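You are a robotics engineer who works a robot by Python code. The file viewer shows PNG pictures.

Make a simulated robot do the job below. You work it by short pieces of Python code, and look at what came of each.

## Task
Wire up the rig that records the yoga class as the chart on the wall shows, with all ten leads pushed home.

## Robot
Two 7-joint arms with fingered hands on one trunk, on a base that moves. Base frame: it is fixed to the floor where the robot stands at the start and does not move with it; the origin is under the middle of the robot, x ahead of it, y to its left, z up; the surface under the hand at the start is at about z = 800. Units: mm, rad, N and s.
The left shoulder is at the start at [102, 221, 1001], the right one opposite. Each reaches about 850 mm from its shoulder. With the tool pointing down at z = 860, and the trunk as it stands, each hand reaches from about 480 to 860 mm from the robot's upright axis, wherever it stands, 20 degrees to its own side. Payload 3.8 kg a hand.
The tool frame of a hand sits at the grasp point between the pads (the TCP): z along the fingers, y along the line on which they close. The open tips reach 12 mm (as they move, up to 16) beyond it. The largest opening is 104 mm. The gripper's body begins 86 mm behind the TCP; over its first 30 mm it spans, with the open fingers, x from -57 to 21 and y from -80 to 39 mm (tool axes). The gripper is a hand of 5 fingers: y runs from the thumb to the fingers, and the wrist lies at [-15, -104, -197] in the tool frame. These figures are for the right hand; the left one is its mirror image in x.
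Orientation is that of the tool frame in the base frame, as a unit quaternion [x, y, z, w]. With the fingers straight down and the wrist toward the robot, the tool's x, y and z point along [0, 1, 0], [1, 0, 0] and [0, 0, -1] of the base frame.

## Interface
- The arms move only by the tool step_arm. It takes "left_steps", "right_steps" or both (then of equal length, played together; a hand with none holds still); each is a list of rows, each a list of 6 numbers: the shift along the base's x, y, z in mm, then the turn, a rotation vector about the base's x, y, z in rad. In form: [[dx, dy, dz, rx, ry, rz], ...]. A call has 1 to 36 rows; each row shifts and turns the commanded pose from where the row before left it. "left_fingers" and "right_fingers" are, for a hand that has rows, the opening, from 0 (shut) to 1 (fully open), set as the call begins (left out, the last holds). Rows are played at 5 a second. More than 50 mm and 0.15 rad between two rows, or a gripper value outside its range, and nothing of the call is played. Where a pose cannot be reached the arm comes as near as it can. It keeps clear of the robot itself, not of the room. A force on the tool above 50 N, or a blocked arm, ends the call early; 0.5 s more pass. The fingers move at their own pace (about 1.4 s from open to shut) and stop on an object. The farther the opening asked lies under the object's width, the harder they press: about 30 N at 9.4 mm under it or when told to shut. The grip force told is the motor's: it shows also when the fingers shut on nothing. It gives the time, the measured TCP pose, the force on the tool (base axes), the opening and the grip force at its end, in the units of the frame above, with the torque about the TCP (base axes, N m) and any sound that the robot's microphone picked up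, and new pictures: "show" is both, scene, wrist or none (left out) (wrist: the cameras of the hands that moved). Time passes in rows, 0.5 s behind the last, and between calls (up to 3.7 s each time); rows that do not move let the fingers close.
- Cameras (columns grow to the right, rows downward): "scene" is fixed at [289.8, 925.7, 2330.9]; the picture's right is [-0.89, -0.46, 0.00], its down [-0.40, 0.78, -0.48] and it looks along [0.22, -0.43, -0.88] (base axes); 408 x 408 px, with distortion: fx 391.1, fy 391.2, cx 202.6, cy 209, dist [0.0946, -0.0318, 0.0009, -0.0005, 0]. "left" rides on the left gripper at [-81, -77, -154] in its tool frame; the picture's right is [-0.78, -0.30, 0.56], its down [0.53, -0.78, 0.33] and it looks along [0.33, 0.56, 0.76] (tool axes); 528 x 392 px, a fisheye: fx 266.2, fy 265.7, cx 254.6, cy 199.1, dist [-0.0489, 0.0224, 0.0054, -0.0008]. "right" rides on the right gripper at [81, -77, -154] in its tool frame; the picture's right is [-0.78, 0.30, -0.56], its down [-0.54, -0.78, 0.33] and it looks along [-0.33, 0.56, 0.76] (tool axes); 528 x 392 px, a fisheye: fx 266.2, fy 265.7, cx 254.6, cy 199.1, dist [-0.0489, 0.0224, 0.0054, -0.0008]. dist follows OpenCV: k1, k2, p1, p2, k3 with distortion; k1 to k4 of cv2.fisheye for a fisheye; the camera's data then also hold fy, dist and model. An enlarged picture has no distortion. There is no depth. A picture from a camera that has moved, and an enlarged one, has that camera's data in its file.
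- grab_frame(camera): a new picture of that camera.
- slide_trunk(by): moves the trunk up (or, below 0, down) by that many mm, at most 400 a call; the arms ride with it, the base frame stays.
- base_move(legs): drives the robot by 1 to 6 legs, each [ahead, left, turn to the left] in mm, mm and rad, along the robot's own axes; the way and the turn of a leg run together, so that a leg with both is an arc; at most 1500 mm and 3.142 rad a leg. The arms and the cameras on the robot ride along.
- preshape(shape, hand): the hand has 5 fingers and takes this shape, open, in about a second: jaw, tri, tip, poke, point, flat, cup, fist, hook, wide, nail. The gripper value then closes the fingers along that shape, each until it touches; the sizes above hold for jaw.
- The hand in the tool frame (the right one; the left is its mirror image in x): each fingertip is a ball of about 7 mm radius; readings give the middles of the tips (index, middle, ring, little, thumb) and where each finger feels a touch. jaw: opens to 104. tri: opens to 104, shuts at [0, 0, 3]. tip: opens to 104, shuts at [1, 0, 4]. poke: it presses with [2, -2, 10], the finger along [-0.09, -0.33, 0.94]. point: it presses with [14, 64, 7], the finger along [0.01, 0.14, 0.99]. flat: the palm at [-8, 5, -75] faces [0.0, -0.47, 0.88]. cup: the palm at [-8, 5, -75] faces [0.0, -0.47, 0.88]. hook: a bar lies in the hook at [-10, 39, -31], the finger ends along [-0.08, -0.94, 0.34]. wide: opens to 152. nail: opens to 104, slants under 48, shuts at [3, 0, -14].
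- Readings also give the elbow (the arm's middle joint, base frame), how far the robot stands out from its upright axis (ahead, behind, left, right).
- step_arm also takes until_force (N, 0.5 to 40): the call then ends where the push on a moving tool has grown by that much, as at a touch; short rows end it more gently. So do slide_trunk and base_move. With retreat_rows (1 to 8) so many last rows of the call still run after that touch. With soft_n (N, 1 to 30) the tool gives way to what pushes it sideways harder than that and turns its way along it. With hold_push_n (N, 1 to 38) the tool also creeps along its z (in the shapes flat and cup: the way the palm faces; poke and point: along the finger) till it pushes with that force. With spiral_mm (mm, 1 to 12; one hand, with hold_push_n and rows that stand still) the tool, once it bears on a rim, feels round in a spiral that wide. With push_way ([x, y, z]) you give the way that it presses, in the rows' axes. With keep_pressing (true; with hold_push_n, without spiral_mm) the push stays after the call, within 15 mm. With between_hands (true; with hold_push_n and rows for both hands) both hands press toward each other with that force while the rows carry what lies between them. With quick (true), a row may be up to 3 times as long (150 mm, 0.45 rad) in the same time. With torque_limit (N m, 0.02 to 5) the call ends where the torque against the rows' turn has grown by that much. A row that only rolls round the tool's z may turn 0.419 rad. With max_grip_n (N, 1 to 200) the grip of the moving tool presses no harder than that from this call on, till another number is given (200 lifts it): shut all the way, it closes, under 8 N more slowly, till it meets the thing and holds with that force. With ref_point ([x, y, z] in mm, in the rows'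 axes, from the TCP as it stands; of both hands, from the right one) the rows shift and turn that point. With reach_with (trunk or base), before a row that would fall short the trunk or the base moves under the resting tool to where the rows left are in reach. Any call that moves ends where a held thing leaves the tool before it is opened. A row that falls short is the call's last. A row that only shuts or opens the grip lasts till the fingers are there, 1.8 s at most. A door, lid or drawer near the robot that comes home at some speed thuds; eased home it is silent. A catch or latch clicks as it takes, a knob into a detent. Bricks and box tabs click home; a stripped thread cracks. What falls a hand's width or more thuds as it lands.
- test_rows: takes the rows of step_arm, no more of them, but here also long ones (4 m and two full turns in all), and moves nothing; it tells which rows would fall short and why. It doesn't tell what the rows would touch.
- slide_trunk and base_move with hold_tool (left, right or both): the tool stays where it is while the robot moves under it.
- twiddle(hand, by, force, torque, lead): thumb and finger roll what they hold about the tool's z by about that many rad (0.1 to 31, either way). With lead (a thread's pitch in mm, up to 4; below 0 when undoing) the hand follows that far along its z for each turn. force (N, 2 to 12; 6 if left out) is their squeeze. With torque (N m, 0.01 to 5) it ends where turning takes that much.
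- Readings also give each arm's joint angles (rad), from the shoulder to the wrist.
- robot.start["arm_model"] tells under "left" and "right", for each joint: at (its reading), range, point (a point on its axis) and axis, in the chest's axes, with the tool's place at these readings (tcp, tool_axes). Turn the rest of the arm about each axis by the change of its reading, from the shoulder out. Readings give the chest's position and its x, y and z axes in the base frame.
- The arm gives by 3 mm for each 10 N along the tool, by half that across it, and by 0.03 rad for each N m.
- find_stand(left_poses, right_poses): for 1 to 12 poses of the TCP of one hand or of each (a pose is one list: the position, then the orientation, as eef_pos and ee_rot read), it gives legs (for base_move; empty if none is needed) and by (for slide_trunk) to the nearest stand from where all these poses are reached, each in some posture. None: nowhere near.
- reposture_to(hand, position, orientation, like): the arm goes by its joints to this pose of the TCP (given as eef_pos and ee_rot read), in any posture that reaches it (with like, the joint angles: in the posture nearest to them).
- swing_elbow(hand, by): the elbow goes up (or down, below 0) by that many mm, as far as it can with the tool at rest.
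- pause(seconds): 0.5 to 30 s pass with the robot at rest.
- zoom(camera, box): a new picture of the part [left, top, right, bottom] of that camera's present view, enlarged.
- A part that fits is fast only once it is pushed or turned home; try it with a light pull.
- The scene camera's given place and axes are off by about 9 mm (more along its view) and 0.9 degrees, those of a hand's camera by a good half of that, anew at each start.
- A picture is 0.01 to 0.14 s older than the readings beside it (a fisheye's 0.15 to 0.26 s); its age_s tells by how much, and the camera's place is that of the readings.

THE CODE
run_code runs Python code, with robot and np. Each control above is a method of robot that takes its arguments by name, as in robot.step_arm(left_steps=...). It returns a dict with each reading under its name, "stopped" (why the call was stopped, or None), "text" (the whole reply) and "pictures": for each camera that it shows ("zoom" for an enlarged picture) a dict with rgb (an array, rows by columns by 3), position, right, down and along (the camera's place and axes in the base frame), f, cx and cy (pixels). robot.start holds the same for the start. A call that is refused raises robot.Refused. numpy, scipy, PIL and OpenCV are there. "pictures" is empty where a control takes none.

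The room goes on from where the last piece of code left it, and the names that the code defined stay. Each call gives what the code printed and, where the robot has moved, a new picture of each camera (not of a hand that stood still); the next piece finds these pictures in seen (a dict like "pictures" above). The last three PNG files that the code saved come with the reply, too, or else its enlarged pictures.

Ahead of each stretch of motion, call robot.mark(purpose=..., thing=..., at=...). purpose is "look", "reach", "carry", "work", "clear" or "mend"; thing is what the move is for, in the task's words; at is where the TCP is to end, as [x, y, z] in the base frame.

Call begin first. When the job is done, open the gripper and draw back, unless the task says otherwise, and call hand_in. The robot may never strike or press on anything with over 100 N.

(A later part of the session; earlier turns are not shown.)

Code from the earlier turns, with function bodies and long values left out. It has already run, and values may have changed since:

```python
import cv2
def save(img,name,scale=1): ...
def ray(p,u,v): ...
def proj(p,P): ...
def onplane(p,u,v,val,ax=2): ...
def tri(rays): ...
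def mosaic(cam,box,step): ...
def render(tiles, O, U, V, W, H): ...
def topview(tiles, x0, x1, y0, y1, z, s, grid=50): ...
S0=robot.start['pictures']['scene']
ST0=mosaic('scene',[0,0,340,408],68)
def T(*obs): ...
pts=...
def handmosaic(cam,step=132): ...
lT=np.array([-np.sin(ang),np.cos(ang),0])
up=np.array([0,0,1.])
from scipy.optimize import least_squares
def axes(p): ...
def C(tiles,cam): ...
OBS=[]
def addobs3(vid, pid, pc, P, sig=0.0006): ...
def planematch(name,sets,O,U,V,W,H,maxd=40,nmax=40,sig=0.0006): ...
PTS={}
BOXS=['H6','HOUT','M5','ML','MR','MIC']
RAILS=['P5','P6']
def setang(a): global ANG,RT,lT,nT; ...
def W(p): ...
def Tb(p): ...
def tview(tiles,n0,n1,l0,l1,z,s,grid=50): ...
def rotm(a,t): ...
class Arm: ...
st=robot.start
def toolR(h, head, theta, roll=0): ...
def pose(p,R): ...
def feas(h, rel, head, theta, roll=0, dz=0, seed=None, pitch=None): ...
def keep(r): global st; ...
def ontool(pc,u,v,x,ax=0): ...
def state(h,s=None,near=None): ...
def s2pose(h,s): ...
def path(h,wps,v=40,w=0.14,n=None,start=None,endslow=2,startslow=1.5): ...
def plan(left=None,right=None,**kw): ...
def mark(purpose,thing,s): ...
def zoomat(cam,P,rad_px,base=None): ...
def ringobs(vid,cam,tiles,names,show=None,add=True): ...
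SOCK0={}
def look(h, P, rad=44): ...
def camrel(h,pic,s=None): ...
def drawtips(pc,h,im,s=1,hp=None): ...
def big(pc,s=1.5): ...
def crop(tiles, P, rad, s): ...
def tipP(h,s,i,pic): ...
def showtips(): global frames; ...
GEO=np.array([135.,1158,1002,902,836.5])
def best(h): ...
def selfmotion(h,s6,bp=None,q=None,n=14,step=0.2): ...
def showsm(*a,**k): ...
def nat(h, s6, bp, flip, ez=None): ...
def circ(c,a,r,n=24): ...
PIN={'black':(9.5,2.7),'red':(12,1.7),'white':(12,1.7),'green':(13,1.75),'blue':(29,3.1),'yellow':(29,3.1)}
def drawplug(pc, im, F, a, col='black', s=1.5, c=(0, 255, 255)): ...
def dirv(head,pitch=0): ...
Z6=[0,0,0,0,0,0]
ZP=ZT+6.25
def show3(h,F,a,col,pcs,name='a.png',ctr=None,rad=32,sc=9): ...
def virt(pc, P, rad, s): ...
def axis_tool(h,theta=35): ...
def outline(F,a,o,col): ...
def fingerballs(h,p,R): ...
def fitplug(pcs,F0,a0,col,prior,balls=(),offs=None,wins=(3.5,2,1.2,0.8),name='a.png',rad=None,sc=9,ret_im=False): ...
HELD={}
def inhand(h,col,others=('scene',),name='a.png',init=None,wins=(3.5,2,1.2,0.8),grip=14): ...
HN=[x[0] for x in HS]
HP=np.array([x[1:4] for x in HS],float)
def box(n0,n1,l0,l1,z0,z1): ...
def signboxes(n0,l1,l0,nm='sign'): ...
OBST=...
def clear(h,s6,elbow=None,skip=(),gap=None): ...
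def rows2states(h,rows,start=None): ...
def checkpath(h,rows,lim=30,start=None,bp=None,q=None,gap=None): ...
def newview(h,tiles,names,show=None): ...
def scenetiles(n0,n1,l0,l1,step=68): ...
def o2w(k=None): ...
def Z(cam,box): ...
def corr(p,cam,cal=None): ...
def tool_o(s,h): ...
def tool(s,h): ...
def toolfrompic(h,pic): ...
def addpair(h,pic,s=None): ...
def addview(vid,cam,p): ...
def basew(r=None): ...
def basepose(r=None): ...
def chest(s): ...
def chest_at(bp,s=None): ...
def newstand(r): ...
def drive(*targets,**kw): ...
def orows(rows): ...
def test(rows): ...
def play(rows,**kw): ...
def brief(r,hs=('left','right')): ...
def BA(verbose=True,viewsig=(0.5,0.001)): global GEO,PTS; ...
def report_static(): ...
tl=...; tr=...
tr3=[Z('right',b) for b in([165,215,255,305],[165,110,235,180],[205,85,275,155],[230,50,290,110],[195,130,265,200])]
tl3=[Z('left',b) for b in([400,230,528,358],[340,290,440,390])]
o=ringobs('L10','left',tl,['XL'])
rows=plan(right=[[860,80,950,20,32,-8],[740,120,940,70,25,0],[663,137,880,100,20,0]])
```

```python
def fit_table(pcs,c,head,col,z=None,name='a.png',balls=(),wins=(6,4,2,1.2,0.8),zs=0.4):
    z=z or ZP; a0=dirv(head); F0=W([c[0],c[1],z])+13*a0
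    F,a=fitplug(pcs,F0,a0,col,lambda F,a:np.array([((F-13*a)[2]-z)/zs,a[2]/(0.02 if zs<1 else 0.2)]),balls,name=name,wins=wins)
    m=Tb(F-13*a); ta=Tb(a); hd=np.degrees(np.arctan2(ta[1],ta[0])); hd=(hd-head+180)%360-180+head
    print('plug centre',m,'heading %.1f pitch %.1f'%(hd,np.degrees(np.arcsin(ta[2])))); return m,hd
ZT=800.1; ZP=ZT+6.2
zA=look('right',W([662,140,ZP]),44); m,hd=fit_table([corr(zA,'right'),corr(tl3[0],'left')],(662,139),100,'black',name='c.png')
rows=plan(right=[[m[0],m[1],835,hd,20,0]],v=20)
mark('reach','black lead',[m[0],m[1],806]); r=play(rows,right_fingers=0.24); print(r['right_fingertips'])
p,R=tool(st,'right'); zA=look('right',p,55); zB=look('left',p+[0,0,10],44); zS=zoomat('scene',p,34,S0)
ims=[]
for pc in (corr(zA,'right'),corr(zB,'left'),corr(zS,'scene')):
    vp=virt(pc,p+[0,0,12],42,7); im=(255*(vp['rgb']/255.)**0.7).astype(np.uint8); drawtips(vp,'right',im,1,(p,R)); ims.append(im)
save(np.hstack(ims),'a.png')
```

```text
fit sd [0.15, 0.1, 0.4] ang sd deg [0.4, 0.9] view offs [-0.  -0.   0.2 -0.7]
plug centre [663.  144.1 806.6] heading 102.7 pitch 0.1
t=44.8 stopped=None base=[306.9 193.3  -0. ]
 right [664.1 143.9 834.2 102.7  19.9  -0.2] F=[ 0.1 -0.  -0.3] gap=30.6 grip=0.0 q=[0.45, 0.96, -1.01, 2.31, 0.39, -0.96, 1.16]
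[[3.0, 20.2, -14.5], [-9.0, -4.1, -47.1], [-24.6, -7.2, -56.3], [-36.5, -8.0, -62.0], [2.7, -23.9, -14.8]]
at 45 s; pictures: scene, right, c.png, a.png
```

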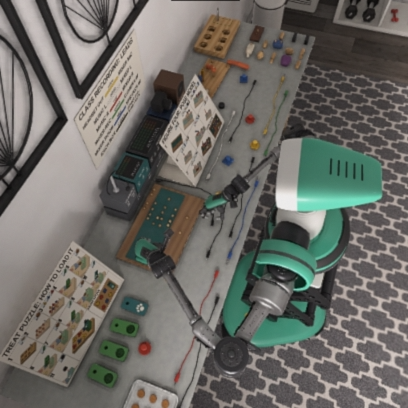

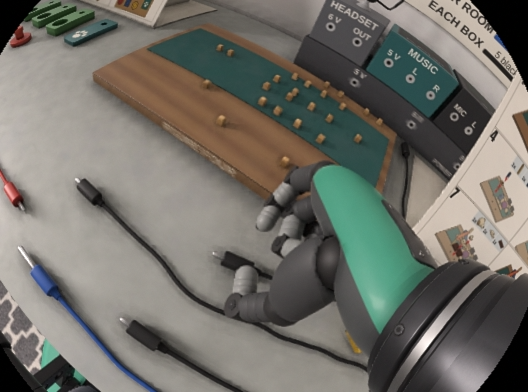

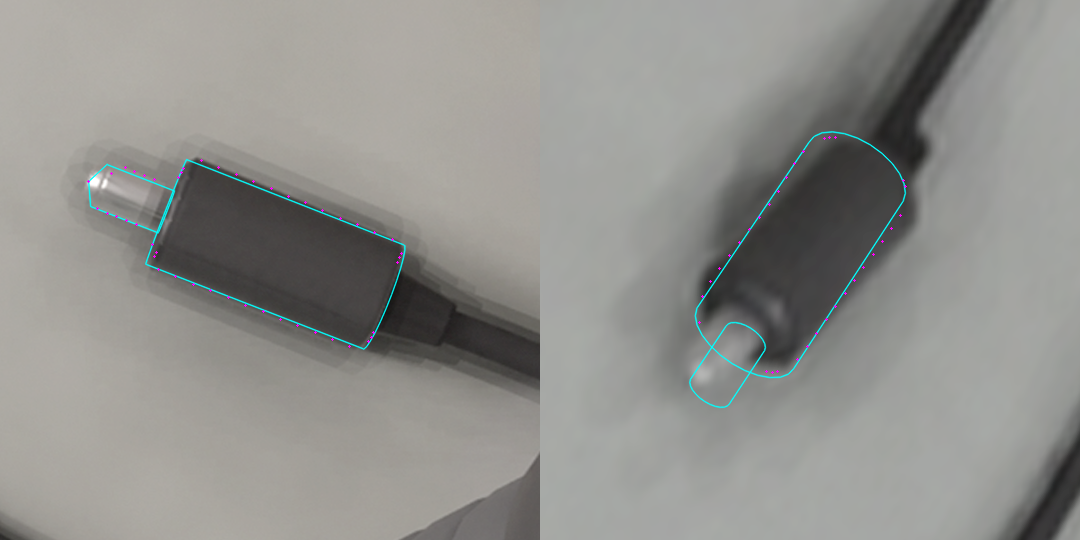

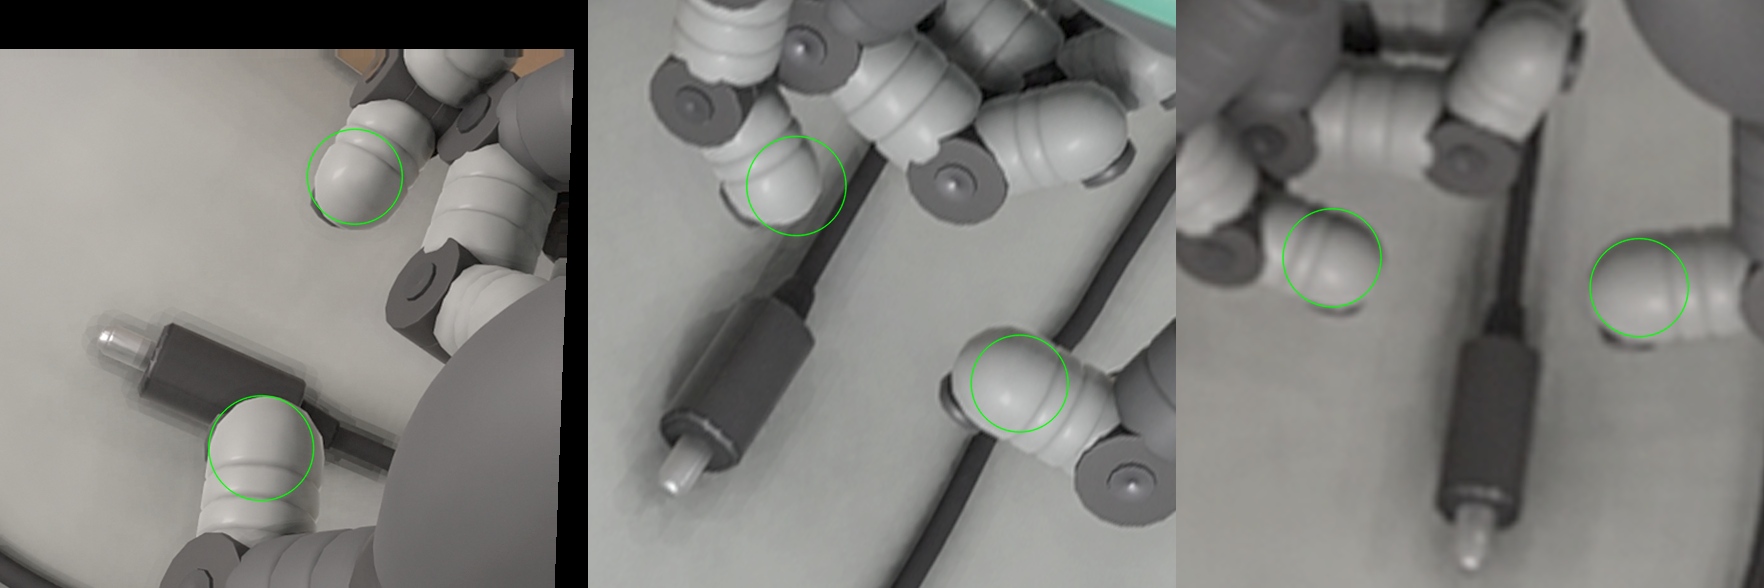

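```python
vps=[virt(pc,p+[0,0,12],42,7) for pc in (corr(zA,'right'),corr(zB,'left'),corr(zS,'scene'))]
def t3(*uv):
    P,e=tri([ray(vp,*q) for vp,q in zip(vps,uv) if q is not None]); return R.T@(P-p),e
print('mDIP hub',t3((418,276),(367+18,183),(291,157)))
print('mPIP hub',t3((472,112),(219+18,47),(88,137)))
print('iDIP hub',t3(None,(103+18,104),(42,243)))
print('i ball',t3((357,180),(184+18,183),(160,260)))
print('t ball',t3((261,447),(417+18,377),(466,285)))
print('t nail',t3((206,440),(364+18,405),(450,342)))
print('i nail',t3((322,215),(150+18,215),(180,312)))
zc=Z('left',np.r_[proj(corr(zB,'left')|{},[p])[0]*0,0,0]+[0,0,10,10]) if False else None
vp=virt(corr(zB,'left'),p+[0,0,12],30,14); save((255*(vp['rgb']/255.)**0.7).astype(np.uint8),'a.png')
```

```text
mDIP hub (array([ -2.6,   2.3, -31.1]), [0.3, 0.3, 0.3])
mPIP hub (array([ -3.7,  31. , -30. ]), [0.6, 0.4, 0.3])
iDIP hub (array([  1.3,  36.8, -13.6]), [0.2, 0.2])
i ball (array([  1.8,  20.3, -13.3]), [0.3, 0.4, 0.7])
t ball (array([  2.8, -24. , -15.6]), [0.3, 0.6, 0.4])
t nail (array([  5.3, -22.6,  -6.4]), [1.5, 1.7, 0.2])
i nail (array([-0.4, 18.2, -2.5]), [0.5, 1.6, 1.9])
at 45 s; pictures: a.png
```

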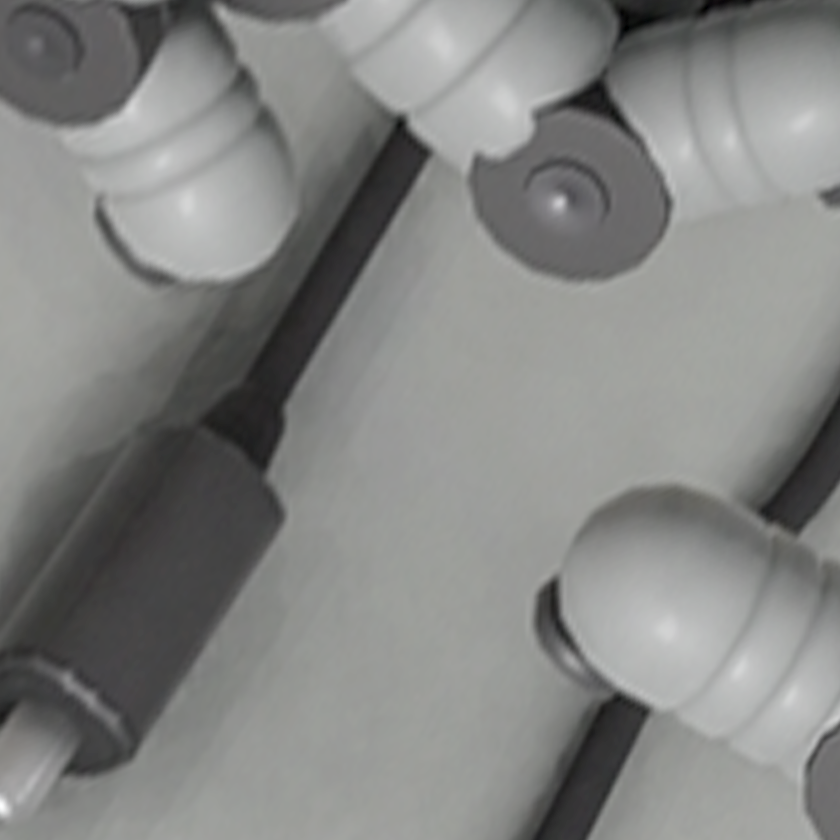

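```python
def tcp_for(h,P,head,theta,roll,off):
    R=toolR(h,head,theta,roll); return np.r_[Tb(W(P)-R@np.array(off,float)),head,theta,roll]
g=m+Tb(dirv(hd))*-1.0
s=tcp_for('right',[g[0],g[1],ZT+10.3+3],hd,20,0,[2.6,-1.8,-14.5]); print(s)
r=play(plan(right=[s],v=15),right_fingers=0.19); print(r['right_fingertips'])
r=play({'right_steps':[Z6]*3},hold_push_n=3,push_way=[0,0,-1]); print(r['right_fingertips'])
r=play({'right_steps':[Z6]*3},hold_push_n=3,push_way=[0,0,-1],right_fingers=0.0,max_grip_n=5); print(r['right_fingertips'])
def views3(h,P,cams,rad=30,sc=9,name='a.png'):
    ims=[]
    for c in cams:
        pc=corr(zoomat('scene',P,34,S0) if c=='scene' else look(c,P,50 if c==h else 44),c); vp=virt(pc,P,rad,sc); ims.append((255*(vp['rgb']/255.)**0.7).astype(np.uint8))
    save(np.hstack(ims),name)
views3('right',W(m),('right','left','scene'))
```

```text
[664.4 145.9 798.9 102.7  20.    0. ]
t=46.1 stopped=None base=[306.9 193.3  -0. ]
 right [665.3 146.1 799.2 102.9  19.9   0.4] F=[ 0.2  0.3 -0.2] gap=20.7 grip=0.1 q=[0.41, 0.92, -1.04, 2.22, 0.33, -0.91, 1.15]
[[2.6, 16.6, -14.1], [-9.0, -4.1, -47.1], [-24.9, -7.1, -54.8], [-36.1, -7.4, -60.6], [2.0, -18.0, -14.8]]
t=47.1 stopped=None base=[306.9 193.3  -0. ]
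 right [663.8 145.4 795.5 102.8  19.9   0.4] F=[ 0.2 -0.1 -0.1] gap=20.7 grip=0.0 q=[0.41, 0.92, -1.04, 2.21, 0.32, -0.9, 1.15]
[[2.6, 16.6, -14.1], [-9.0, -4.1, -47.1], [-24.9, -7.1, -54.8], [-36.1, -7.4, -60.6], [2.0, -18.0, -14.8]]
t=49.3 stopped=None base=[306.9 193.3  -0. ]
 right [665.4 145.9 792.6 102.7  20.    0.3] F=[-0.2 -0.1  3.1] gap=9.5 grip=4.8 q=[0.4, 0.92, -1.04, 2.21, 0.32, -0.89, 1.15]
 right_touch: [[2.9, 5.8, -14.6], None, None, None, [3.4, -7.5, -14.4]]
[[3.2, 11.2, -14.7], [-9.1, -3.0, -57.1], [-24.6, -5.7, -63.5], [-35.2, -5.4, -69.1], [2.1, -13.1, -16.3]]
at 49 s; pictures: scene, right, a.png
```

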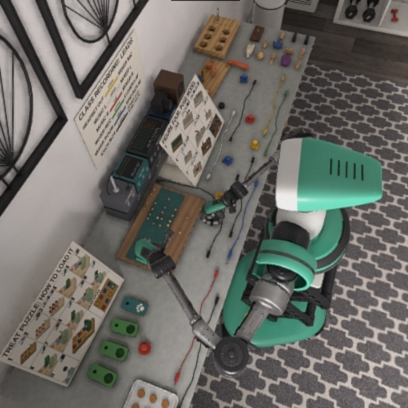

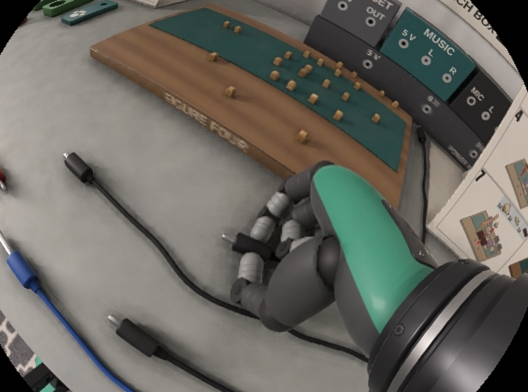

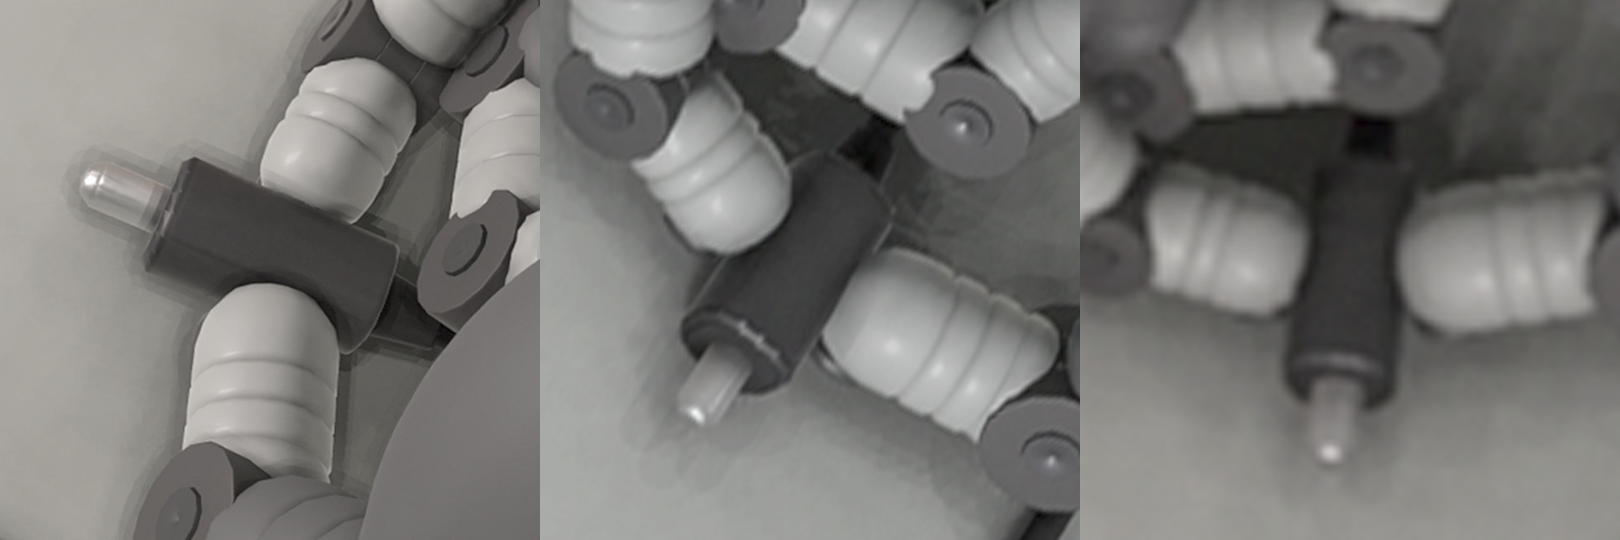

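```python
def fingerballs(h,p,R):
    if h is None: return []
    ft=np.array(st[h+'_fingertips']); out=[]; k=(.95,-.25) if st[h+'_shape']=='nail' else (.62,-.78)
    for t,d in((ft[0],np.array([0,k[0],k[1]])),(ft[4],np.array([0,-k[0],k[1]]))):
        for s in(0,7,14,22,30): out.append((p+R@(t+s*d),7.8+s*0.12))
    return out
TH={'left':20,'right':20}
def inhand(h,col,others=('scene',),name='a.png',init=None,wins=(3.5,2,1.2,0.8),grip=14,ths=0.2):
    ft=np.array(st[h+'_fingertips']); mid=(ft[0]+ft[4])/2; a0=axis_tool(h,TH[h]); F0=mid+[0,0,1.5]+grip*a0
    p,R=tool(st,h); c0=p+R@(mid+a0*(6 if PIN[col][0]<20 else 15)); own=look(h,c0,50 if PIN[col][0]<20 else 62); addpair(h,own); p,R=toolfrompic(h,own); pcs=[corr(own,h)]
    for c in others: pcs.append(corr(zoomat('scene',c0,34,S0) if c=='scene' else look(c,c0,44),c))
    if init is not None: F0,a0=init
    def prior(F,a):
        Ft=R.T@(F-p); at=R.T@a; s=(mid-Ft)@at; c=Ft+s*at-mid; w=np.cross(at,[0,1,0])*(1 if h=='right' else -1)
        return np.array([c[1]/0.5,(c@w-1.3)/2,at[1]/0.06,(at@np.cross(axis_tool(h,TH[h]),[0,1,0]))/ths])
    F,a=fitplug(pcs,p+R@F0,R@a0,col,prior,fingerballs(h,p,R),name=name,wins=wins,offs=[0.05]+[1.2]*len(others))
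    Ft=R.T@(F-p); at=R.T@a; HELD[h]=dict(F=Ft,a=at,col=col); sg=1 if h=='right' else -1
    c=Ft+((mid-Ft)@at)*at-mid
    print('t',st['time'],'front in tool',Ft,'theta %.1f yaw %.1f'%(np.degrees(np.arctan2(at[2],sg*at[0])),np.degrees(np.arcsin(at[1]))),'grip from front %.1f'%((Ft-mid)@at),'axis off pinch',c,'tip',Tb(F+PIN[col][0]*a),'axis',np.round(Tb(a),3).tolist())
    return pcs
mark('carry','black lead',[975,27,825])
r=play({'right_steps':[[0,0,8,0,0,0]]*4})
p1=inhand('right','black',('left','scene'),name='a.png'); print(r['right_fingertips'])
r=keep(robot.pause(seconds=4)); brief(r,['right']); print(r['right_fingertips'])
p2=inhand('right','black',('left','scene'),name='b.png')
```

```text
t=50.6 stopped=None base=[306.9 193.3  -0. ]
 right [662.8 146.6 825.1 102.7  20.    0.3] F=[ 0.8 -0.2 -0.4] gap=9.4 grip=4.8 q=[0.43, 0.94, -1.01, 2.29, 0.38, -0.97, 1.15]
 right_touch: [[2.2, 6.0, -12.5], None, None, None, [2.3, -7.4, -14.7]]
fit sd [0.26, 0.09, 0.54] ang sd deg [0.3, 0.6] view offs [ 0.  -0.  -1.9  1.   1.7  1.2]
t 50.6 front in tool [16.8 -1.  -7.6] theta 20.7 yaw -0.7 grip from front 16.1 axis off pinch [-0.8  0.2  2.2] tip [657.1 167.  838.2] axis [-0.233, 0.972, -0.014]
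[[3.2, 11.2, -14.7], [-9.1, -3.0, -57.1], [-24.9, -4.7, -64.2], [-35.2, -5.4, -69.1], [2.1, -13.1, -16.3]]
t=54.6 stopped=None base=[306.9 193.3  -0. ]
 right [662.9 146.5 824.6 102.8  19.9   0.4] F=[-0.1  0.  -0.2] gap=9.3 grip=5.4 q=[0.43, 0.94, -1.01, 2.29, 0.38, -0.96, 1.15]
 right_touch: [[3.2, 5.7, -13.1], None, None, None, [1.7, -6.6, -14.1]]
[[3.3, 11.4, -14.4], [-9.1, -3.0, -57.1], [-24.9, -4.7, -64.2], [-35.2, -5.4, -69.1], [2.1, -13.1, -16.3]]
fit sd [0.26, 0.09, 0.54] ang sd deg [0.3, 0.6] view offs [ 0.  -0.  -1.5  1.2  1.8  1.3]
t 54.6 front in tool [16.8 -1.2 -7.4] theta 20.8 yaw -1.4 grip from front 16.0 axis off pinch [-0.9  0.   2.3] tip [657.  166.9 837.5] axis [-0.246, 0.969, -0.014]
at 55 s; pictures: scene, right, a.png, b.png
```

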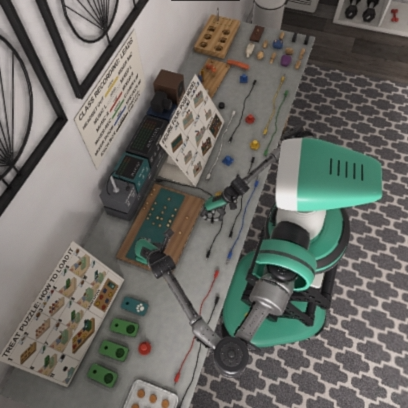

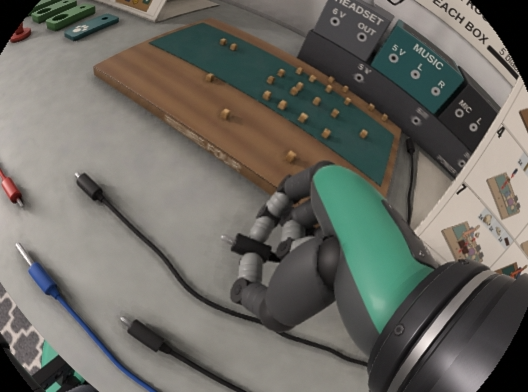

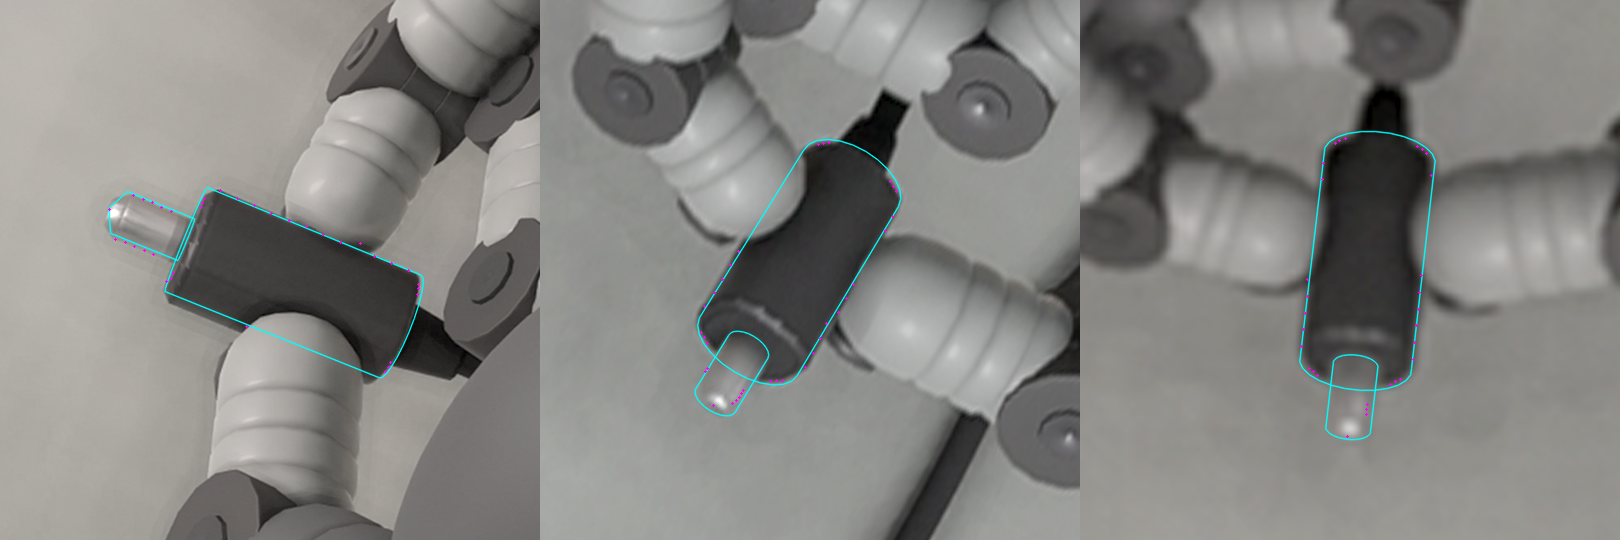

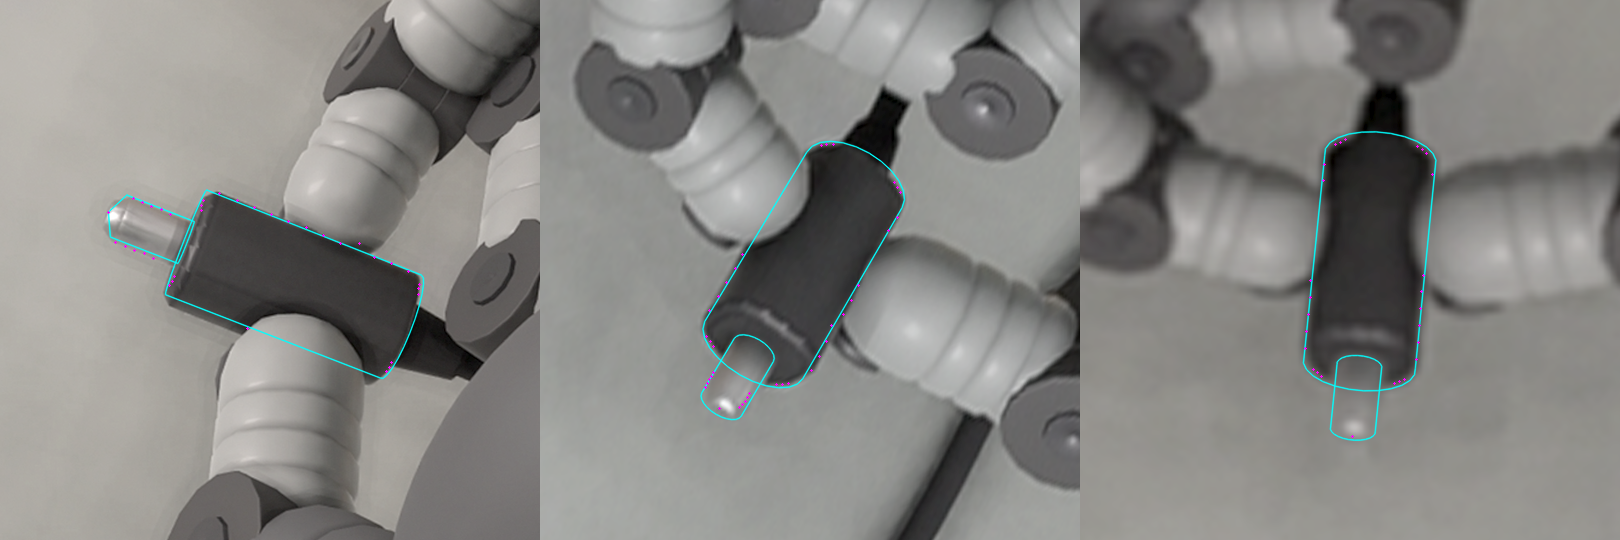

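```python
HS0=HP.copy()
def setshape_model(nail):
    HP[:]=HS0
    if nail:
        for k,v in dict(tip=(3,11,-14.5),iDIP=(5,28,-19),iPIP=(6,40,-42),ttip=(2,-13,-15.5),tIP=(2,-36,-19),t=(2,-44,-35),mDIP=(-11,2,-33),mPIP=(-11,31,-30)).items(): HP[HN.index(k)]=v
setshape_model(True)
rows=plan(right=[[690,160,950,100,20,0],[700,200,1100,95,20,0],[700,220,1195,92,20,0]],v=32); checkpath('right',rows['right_steps'])
if test(rows):
    mark('mend','black lead',[700,220,1195]); r=play(rows)
    save(Z('scene',[160,150,262,252])['rgb'],'a.png',2)
```

```text
right rows 14 joint margin 0.09 {}
test [14] ['every row is in reach']
t=57.8 stopped=None base=[306.9 193.3  -0. ]
 right [ 701.3  221.  1194.9   92.2   20.3   -0.3] F=[ 0.5 -0.8 -0.6] gap=8.7 grip=4.9 q=[1.59, 0.49, -0.91, 2.15, 1.18, -1.78, 1.52]
 right_touch: [[2.4, 4.7, -11.1], None, None, None, [2.7, -7.5, -12.2]]
at 58 s; pictures: scene, right, a.png
```

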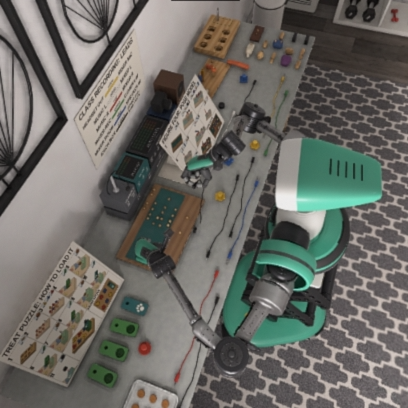

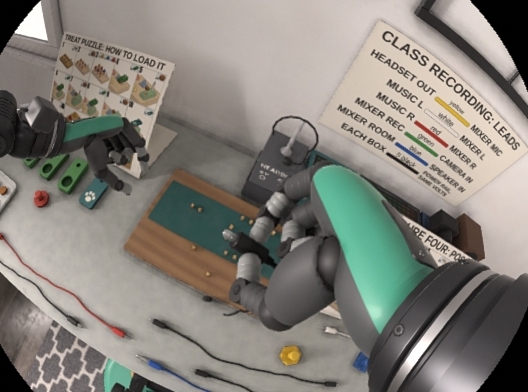

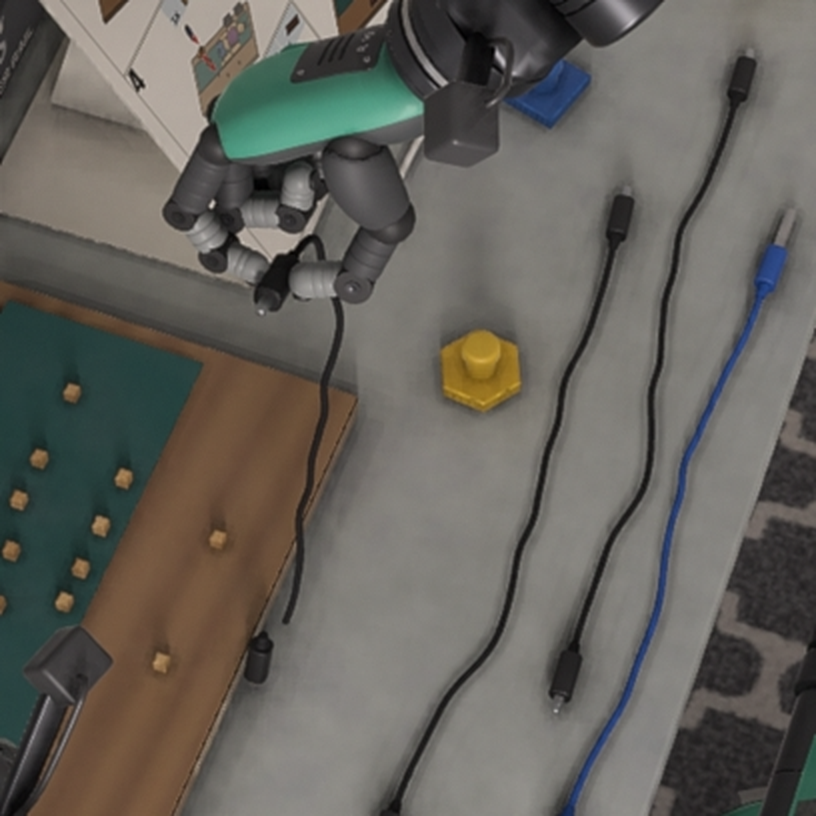

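```python
print(st['right_fingertips'])
p1=inhand('right','black',('scene',),name='a.png',wins=(5,3.5,2,1.2,0.8))
zS=corr(Z('scene',[165,200,225,260]),'scene'); zB=corr(look('left',W([715,190,840]),50),'left'); zA=corr(Z('right',[170,260,250,340]),'right')
save(np.hstack([cv2.resize(z['rgb'],(528,528)) for z in(zS,zB,zA)]),'b.png')
```

```text
[[4.0, 10.3, -14.0], [-9.1, -3.0, -57.1], [-24.9, -4.7, -64.2], [-35.2, -5.4, -69.1], [2.8, -13.1, -14.5]]
fit sd [0.36, 0.13, 0.74] ang sd deg [0.5, 0.9] view offs [ 0.   0.  -0.2  0.7]
t 57.8 front in tool [ 18.9  -0.7 -12.3] theta -0.2 yaw 2.7 grip from front 15.5 axis off pinch [ 0.  -0.1  2. ] tip [ 700.1  241.1 1215.9] axis [0.009, 0.936, 0.352]
at 59 s; pictures: a.png, b.png
```

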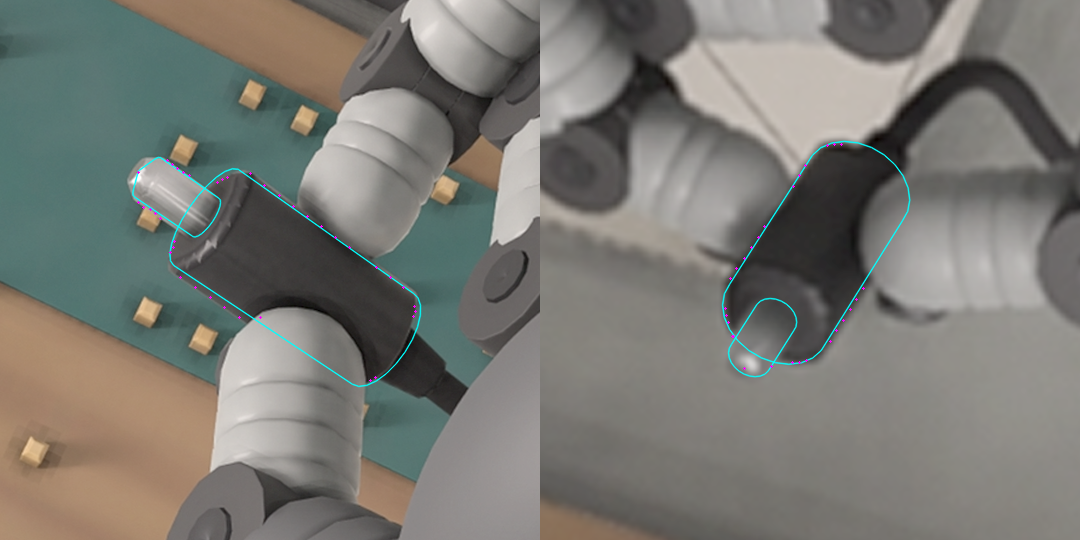

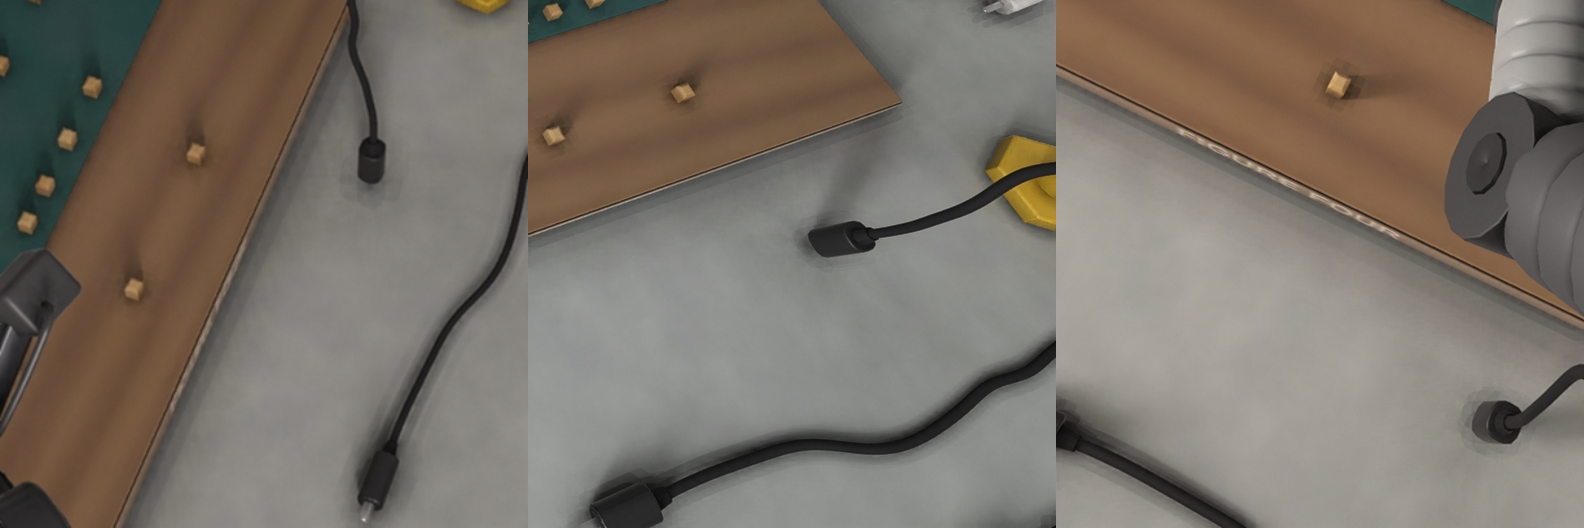

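```python
rows=plan(right=[[700,185,1150,92,20,0],[720,110,1060,80,20,0],[820,75,960,35,18,0],[905,60,895,3,15,3]],v=35); checkpath('right',rows['right_steps'])
if test(rows):
    mark('carry','black lead',[905,60,895]); r=play(rows)
    TH['right']=0
    p1=inhand('right','black',('left','scene'),name='a.png',wins=(5,3.5,2,1.2,0.8))
    save(tview([corr(look('left',W([700,120,806]),90),'left')],560,900,-80,330,ZP,2),'b.png')
```

```text
right rows 17 joint margin 0.07 {'sign': (17.6, 'iPIP', 15)}
test [17] ['every row is in reach']
t=62.8 stopped=None base=[306.9 193.3  -0. ]
 right [905.4  59.  895.1   2.7  14.7   2.8] F=[-0.9 -1.1  0.1] gap=8.3 grip=5.0 q=[1.2, 0.3, -1.2, 1.28, 0.48, -1.91, 2.37]
 right_touch: [[2.9, 6.4, -11.6], None, None, None, [2.0, -7.2, -13.1]]
fit sd [0.13, 0.35, 0.74] ang sd deg [0.7, 0.9] view offs [-0.  -0.   1.1  1.7  1.1 -0.1]
t 62.8 front in tool [ 17.9  -1.4 -11. ] theta 3.4 yaw -1.9 grip from front 15.5 axis off pinch [-0.1  0.4  2.6] tip [928.5  61.5 911.8] axis [0.977, 0.07, 0.199]
at 63 s; pictures: scene, right, a.png, b.png
```

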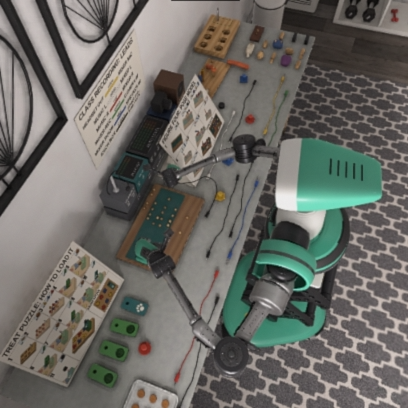

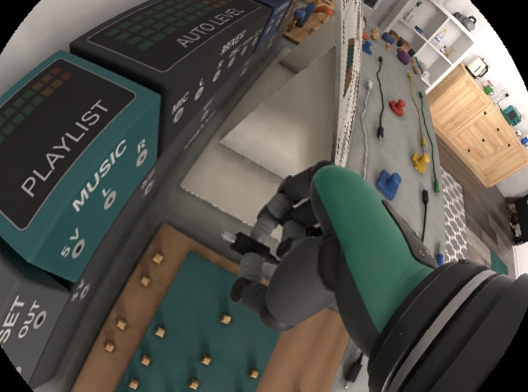

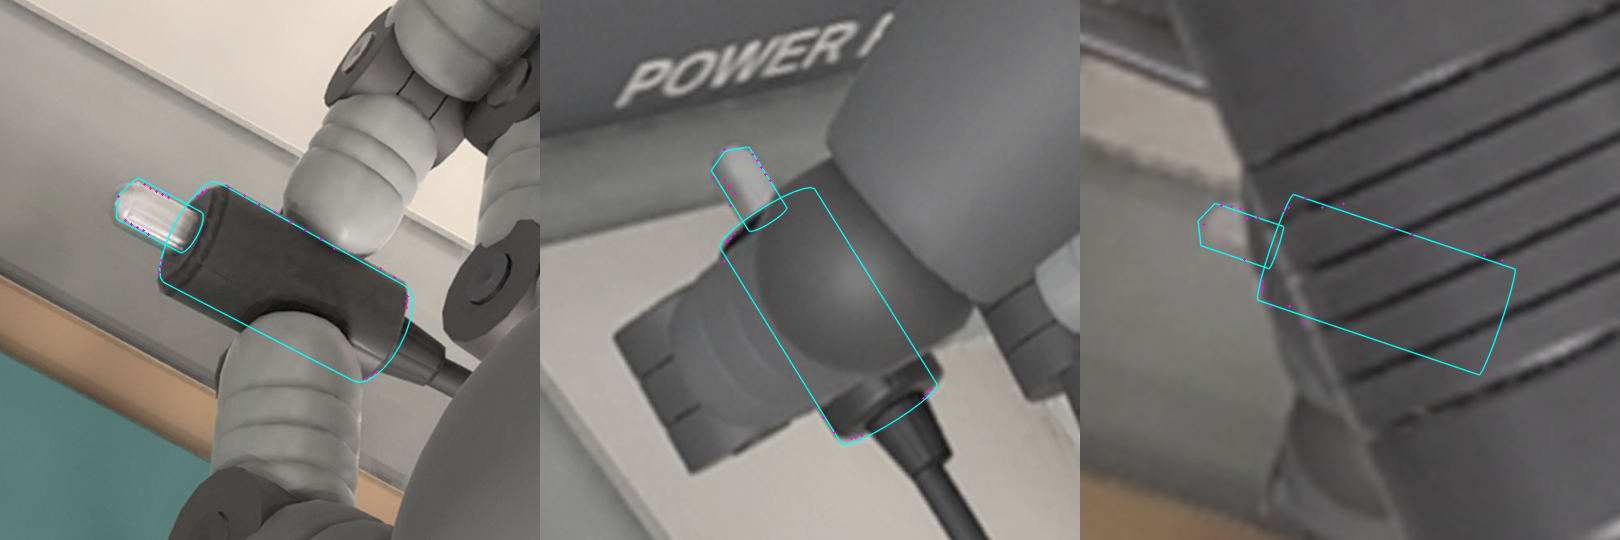

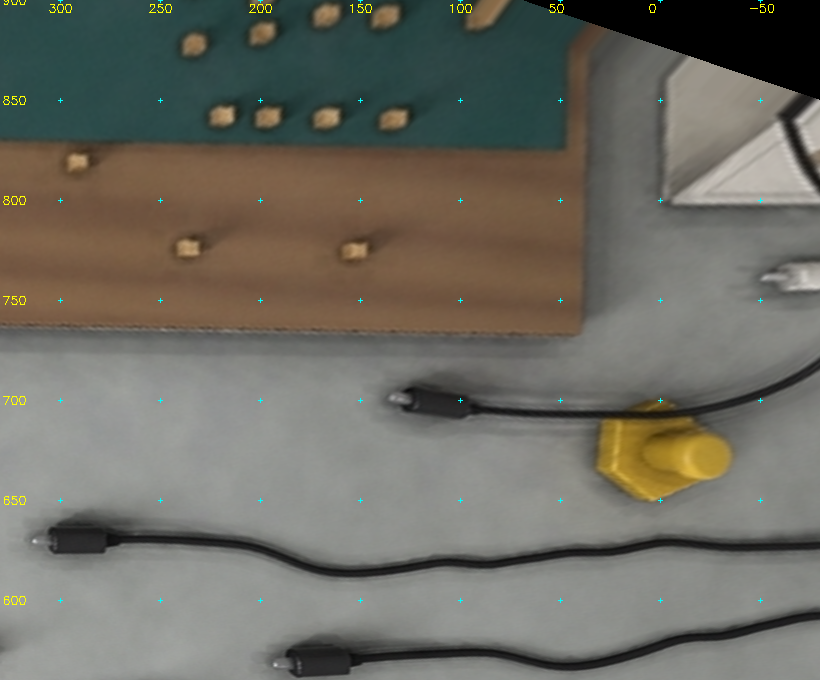

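```python
tr=[look('right',PTS['P6'],44),look('right',PTS['ML'],70),look('right',PTS['XR'],60)]; tl=[look('left',W([1008,l,870]),44) for l in(190,90)]
newview('right',tr,['P6','MR','ML','M5','P5','MIC','XL','XR','P9'],'b.png'); newview('left',tl,['H6','HOUT','M5','ML','P5','P6']); BA(False)
def plugstate(h,tip,roll,dth=0,dyaw=0):
    # TCP state that puts the held plug's tip at 'tip' (table frame), its axis along the insertion direction
    H=HELD[h]; at=H['a']; sg=1 if h=='right' else -1; L=PIN[H['col']][0]
    def f(x): return Tb(toolR(h,x[0],x[1],roll)@at)[1:]
    x=least_squares(f,[0,np.degrees(np.arctan2(at[2],sg*at[0]))]).x; x=x+[dyaw,dth]
    R=toolR(h,x[0],x[1],roll); return np.r_[Tb(W(tip)-R@(H['F']+L*at)),x[0],x[1],roll]
S=Tb(PTS['P6']); print(S)
for d,dth in((-12,2),(9.2,7)):
    s=plugstate('right',S+[d,0,0],5,dth); print(s,{k:v for k,v in clear('right',s).items() if v[0]<25})
rows=plan(right=[plugstate('right',S+[-40,5,15],5,2),plugstate('right',S+[-12,0,0],5,2),s]); print(robot.test_rows(**orows(rows))['text'])
```

```text
R11 {'P6': (0.88, [3.5, 4.0]), 'MR': (0.91, [3.7, 2.8]), 'ML': (0.94, [3.0, 3.3]), 'M5': (0.9, [2.1, 3.5]), 'P5': (0.43, [-9.9, 4.9]), 'MIC': (0.9, [4.2, 2.2]), 'XL': (0.91, [4.4, 2.2]), 'XR': (0.9, [4.2, 1.8]), 'P9': (0.89, [3.7, 2.3])}
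L12 {'H6': (0.79, [0.2, -0.2]), 'HOUT': (0.65, [0.6, 0.1]), 'M5': (0.91, [0.6, 0.1]), 'ML': (0.94, [0.7, 0.2]), 'P5': (0.85, [0.4, 0.3]), 'P6': (0.88, [1.1, 0.7])}
GEO [ 133.6 1165.7 1009.5  901.4  835.4] cost 155.9 stands [[2.5, 1.9, 0.6], [2.2, 1.1, 0.8]] +- [0.8 1.1 1.3] last views {'R11': [0.9, -0.6, 0.7, 0.7, 0.1, -0.7], 'L12': [-0.1, -0.1, -0.2, 0.0, 0.1, 0.4]}
[1009.4   27.2  835.4]
[971.4  27.4 822.4  -1.9   5.2   5. ] {'rig': (16.7, 'cam'), 'headset': (21.5, 'wrist'), 'board': (14.6, 'ttip'), 'pegsR': (8.5, 'tIP')}
[993.8  27.6 820.2  -1.9  10.2   5. ] {'rig': (3.4, 'tb'), 'headset': (16.0, 'wrist'), 'board': (14.1, 'ttip'), 'pegsR': (12.5, 'tIP')}
right hand would fall short: row 4, 5 (row 4: the arm is stretched; short by 11.0 mm and 0.0 rad; the last pose is in reach with the trunk moved by -150.0 mm; with reach_with the robot looks for a place from which the rows are in reach)
right fingertips at the last pose, as now bent (base frame): [[981.0, 144.0, 833.0], [960.0, 153.0, 874.0], [943.0, 152.0, 878.0], [931.0, 152.0, 881.0], [978.0, 168.0, 836.0]]
at 63 s; pictures: scene, b.png
```

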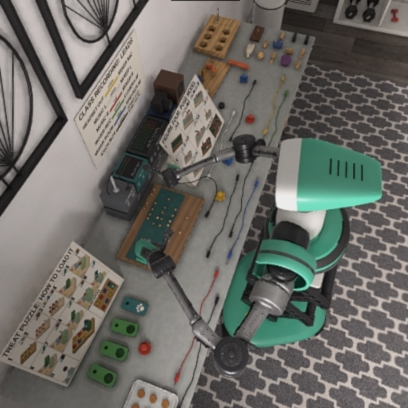

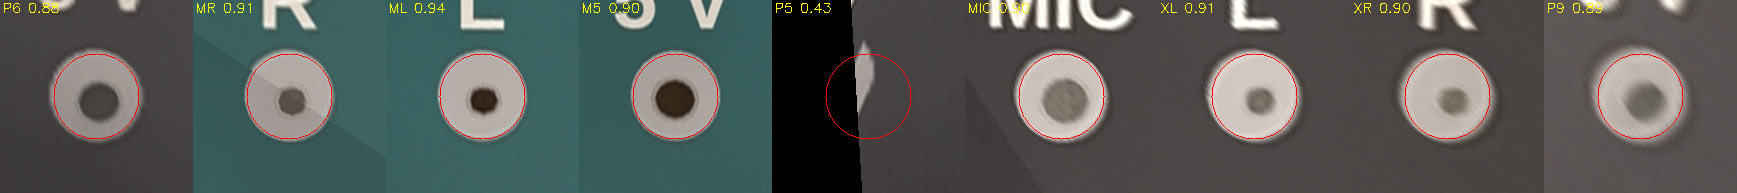

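```python
s1=plugstate('right',S+[-40,6,14],5,4)
rows=plan(right=[s1],v=25); checkpath('right',rows['right_steps'])
if test(rows):
    play(rows)
    r=keep(robot.slide_trunk(by=-80,hold_tool='both')); brief(r); print(r['chest position'],r['chest axes'])
    s2=plugstate('right',S+[-12,0,0],5,2); s3=plugstate('right',S+[14,0,0],5,7)
    if test(plan(right=[s2,s3],v=10)):
        play(plan(right=[s2],v=15))
        p1=inhand('right','black',('left',),name='a.png',init=(HELD['right']['F'],HELD['right']['a']))
```

```text
right rows 5 joint margin 0.11 {'headset': (25.7, 'cam', 3), 'board': (27.7, 'ttip', 5), 'pegsR': (25.2, 'tIP', 5), 'pegs': (26.1, 'tIP', 5), 'sign': (6.9, 'palm', 4)}
test [5] ['every row is in reach']
t=64.1 stopped=None base=[306.4 193.5  -0. ]
 right [941.6  33.5 834.4  -1.6   7.6   5.2] F=[ 0.3 -0.3  0.2] gap=8.3 grip=4.4 q=[1.23, 0.12, -1.17, 0.74, 0.51, -1.69, 2.21]
 right_touch: [[2.7, 5.8, -12.8], None, None, None, [2.1, -6.9, -13.4]]
t=66.0 stopped=None base=[306.3 193.5  -0. ]
 left [ 793.3  404.9 1041.6  -90.3   33.9   -0.4] F=[-0.3 -0.1 -0.3] gap=32.7 grip=0.0 q=[1.82, 1.49, -1.37, 2.16, 1.68, -0.93, 0.89]
 right [940.7  32.  835.6  -1.7   7.6   5.2] F=[-0.3  0.   0.1] gap=8.3 grip=5.0 q=[1.36, 0.28, -1.13, 1.12, 0.57, -1.95, 2.25]
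 right_touch: [[3.4, 5.9, -12.0], None, None, None, [1.8, -7.6, -13.2]]
[298.2, 237.9, 1121.5] [[0.9745, 0.128, -0.1841], [-0.1302, 0.9915, -0.0001], [0.1825, 0.024, 0.9829]]
test [8] ['every row is in reach']
t=67.2 stopped=None base=[306.4 193.5  -0. ]
 right [971.5  27.7 820.9  -1.9   5.2   5.1] F=[ 0.4  0.7 -0.1] gap=8.3 grip=5.4 q=[1.43, 0.14, -1.14, 0.78, 0.56, -1.83, 2.13]
 right_touch: [[2.8, 5.8, -11.7], None, None, None, [1.8, -6.7, -12.7]]
fit sd [1.38, 0.81, 1.28] ang sd deg [3.0, 3.0] view offs [-0.   0.  -0.6  0.3]
t 67.2 front in tool [ 15.4  -1.2 -11.2] theta 5.0 yaw -0.3 grip from front 13.0 axis off pinch [-0.2 -0.1  2.4] tip [995.3  27.2 834.6] axis [1.0, -0.03, 0.002]
at 67 s; pictures: scene, right, a.png
```

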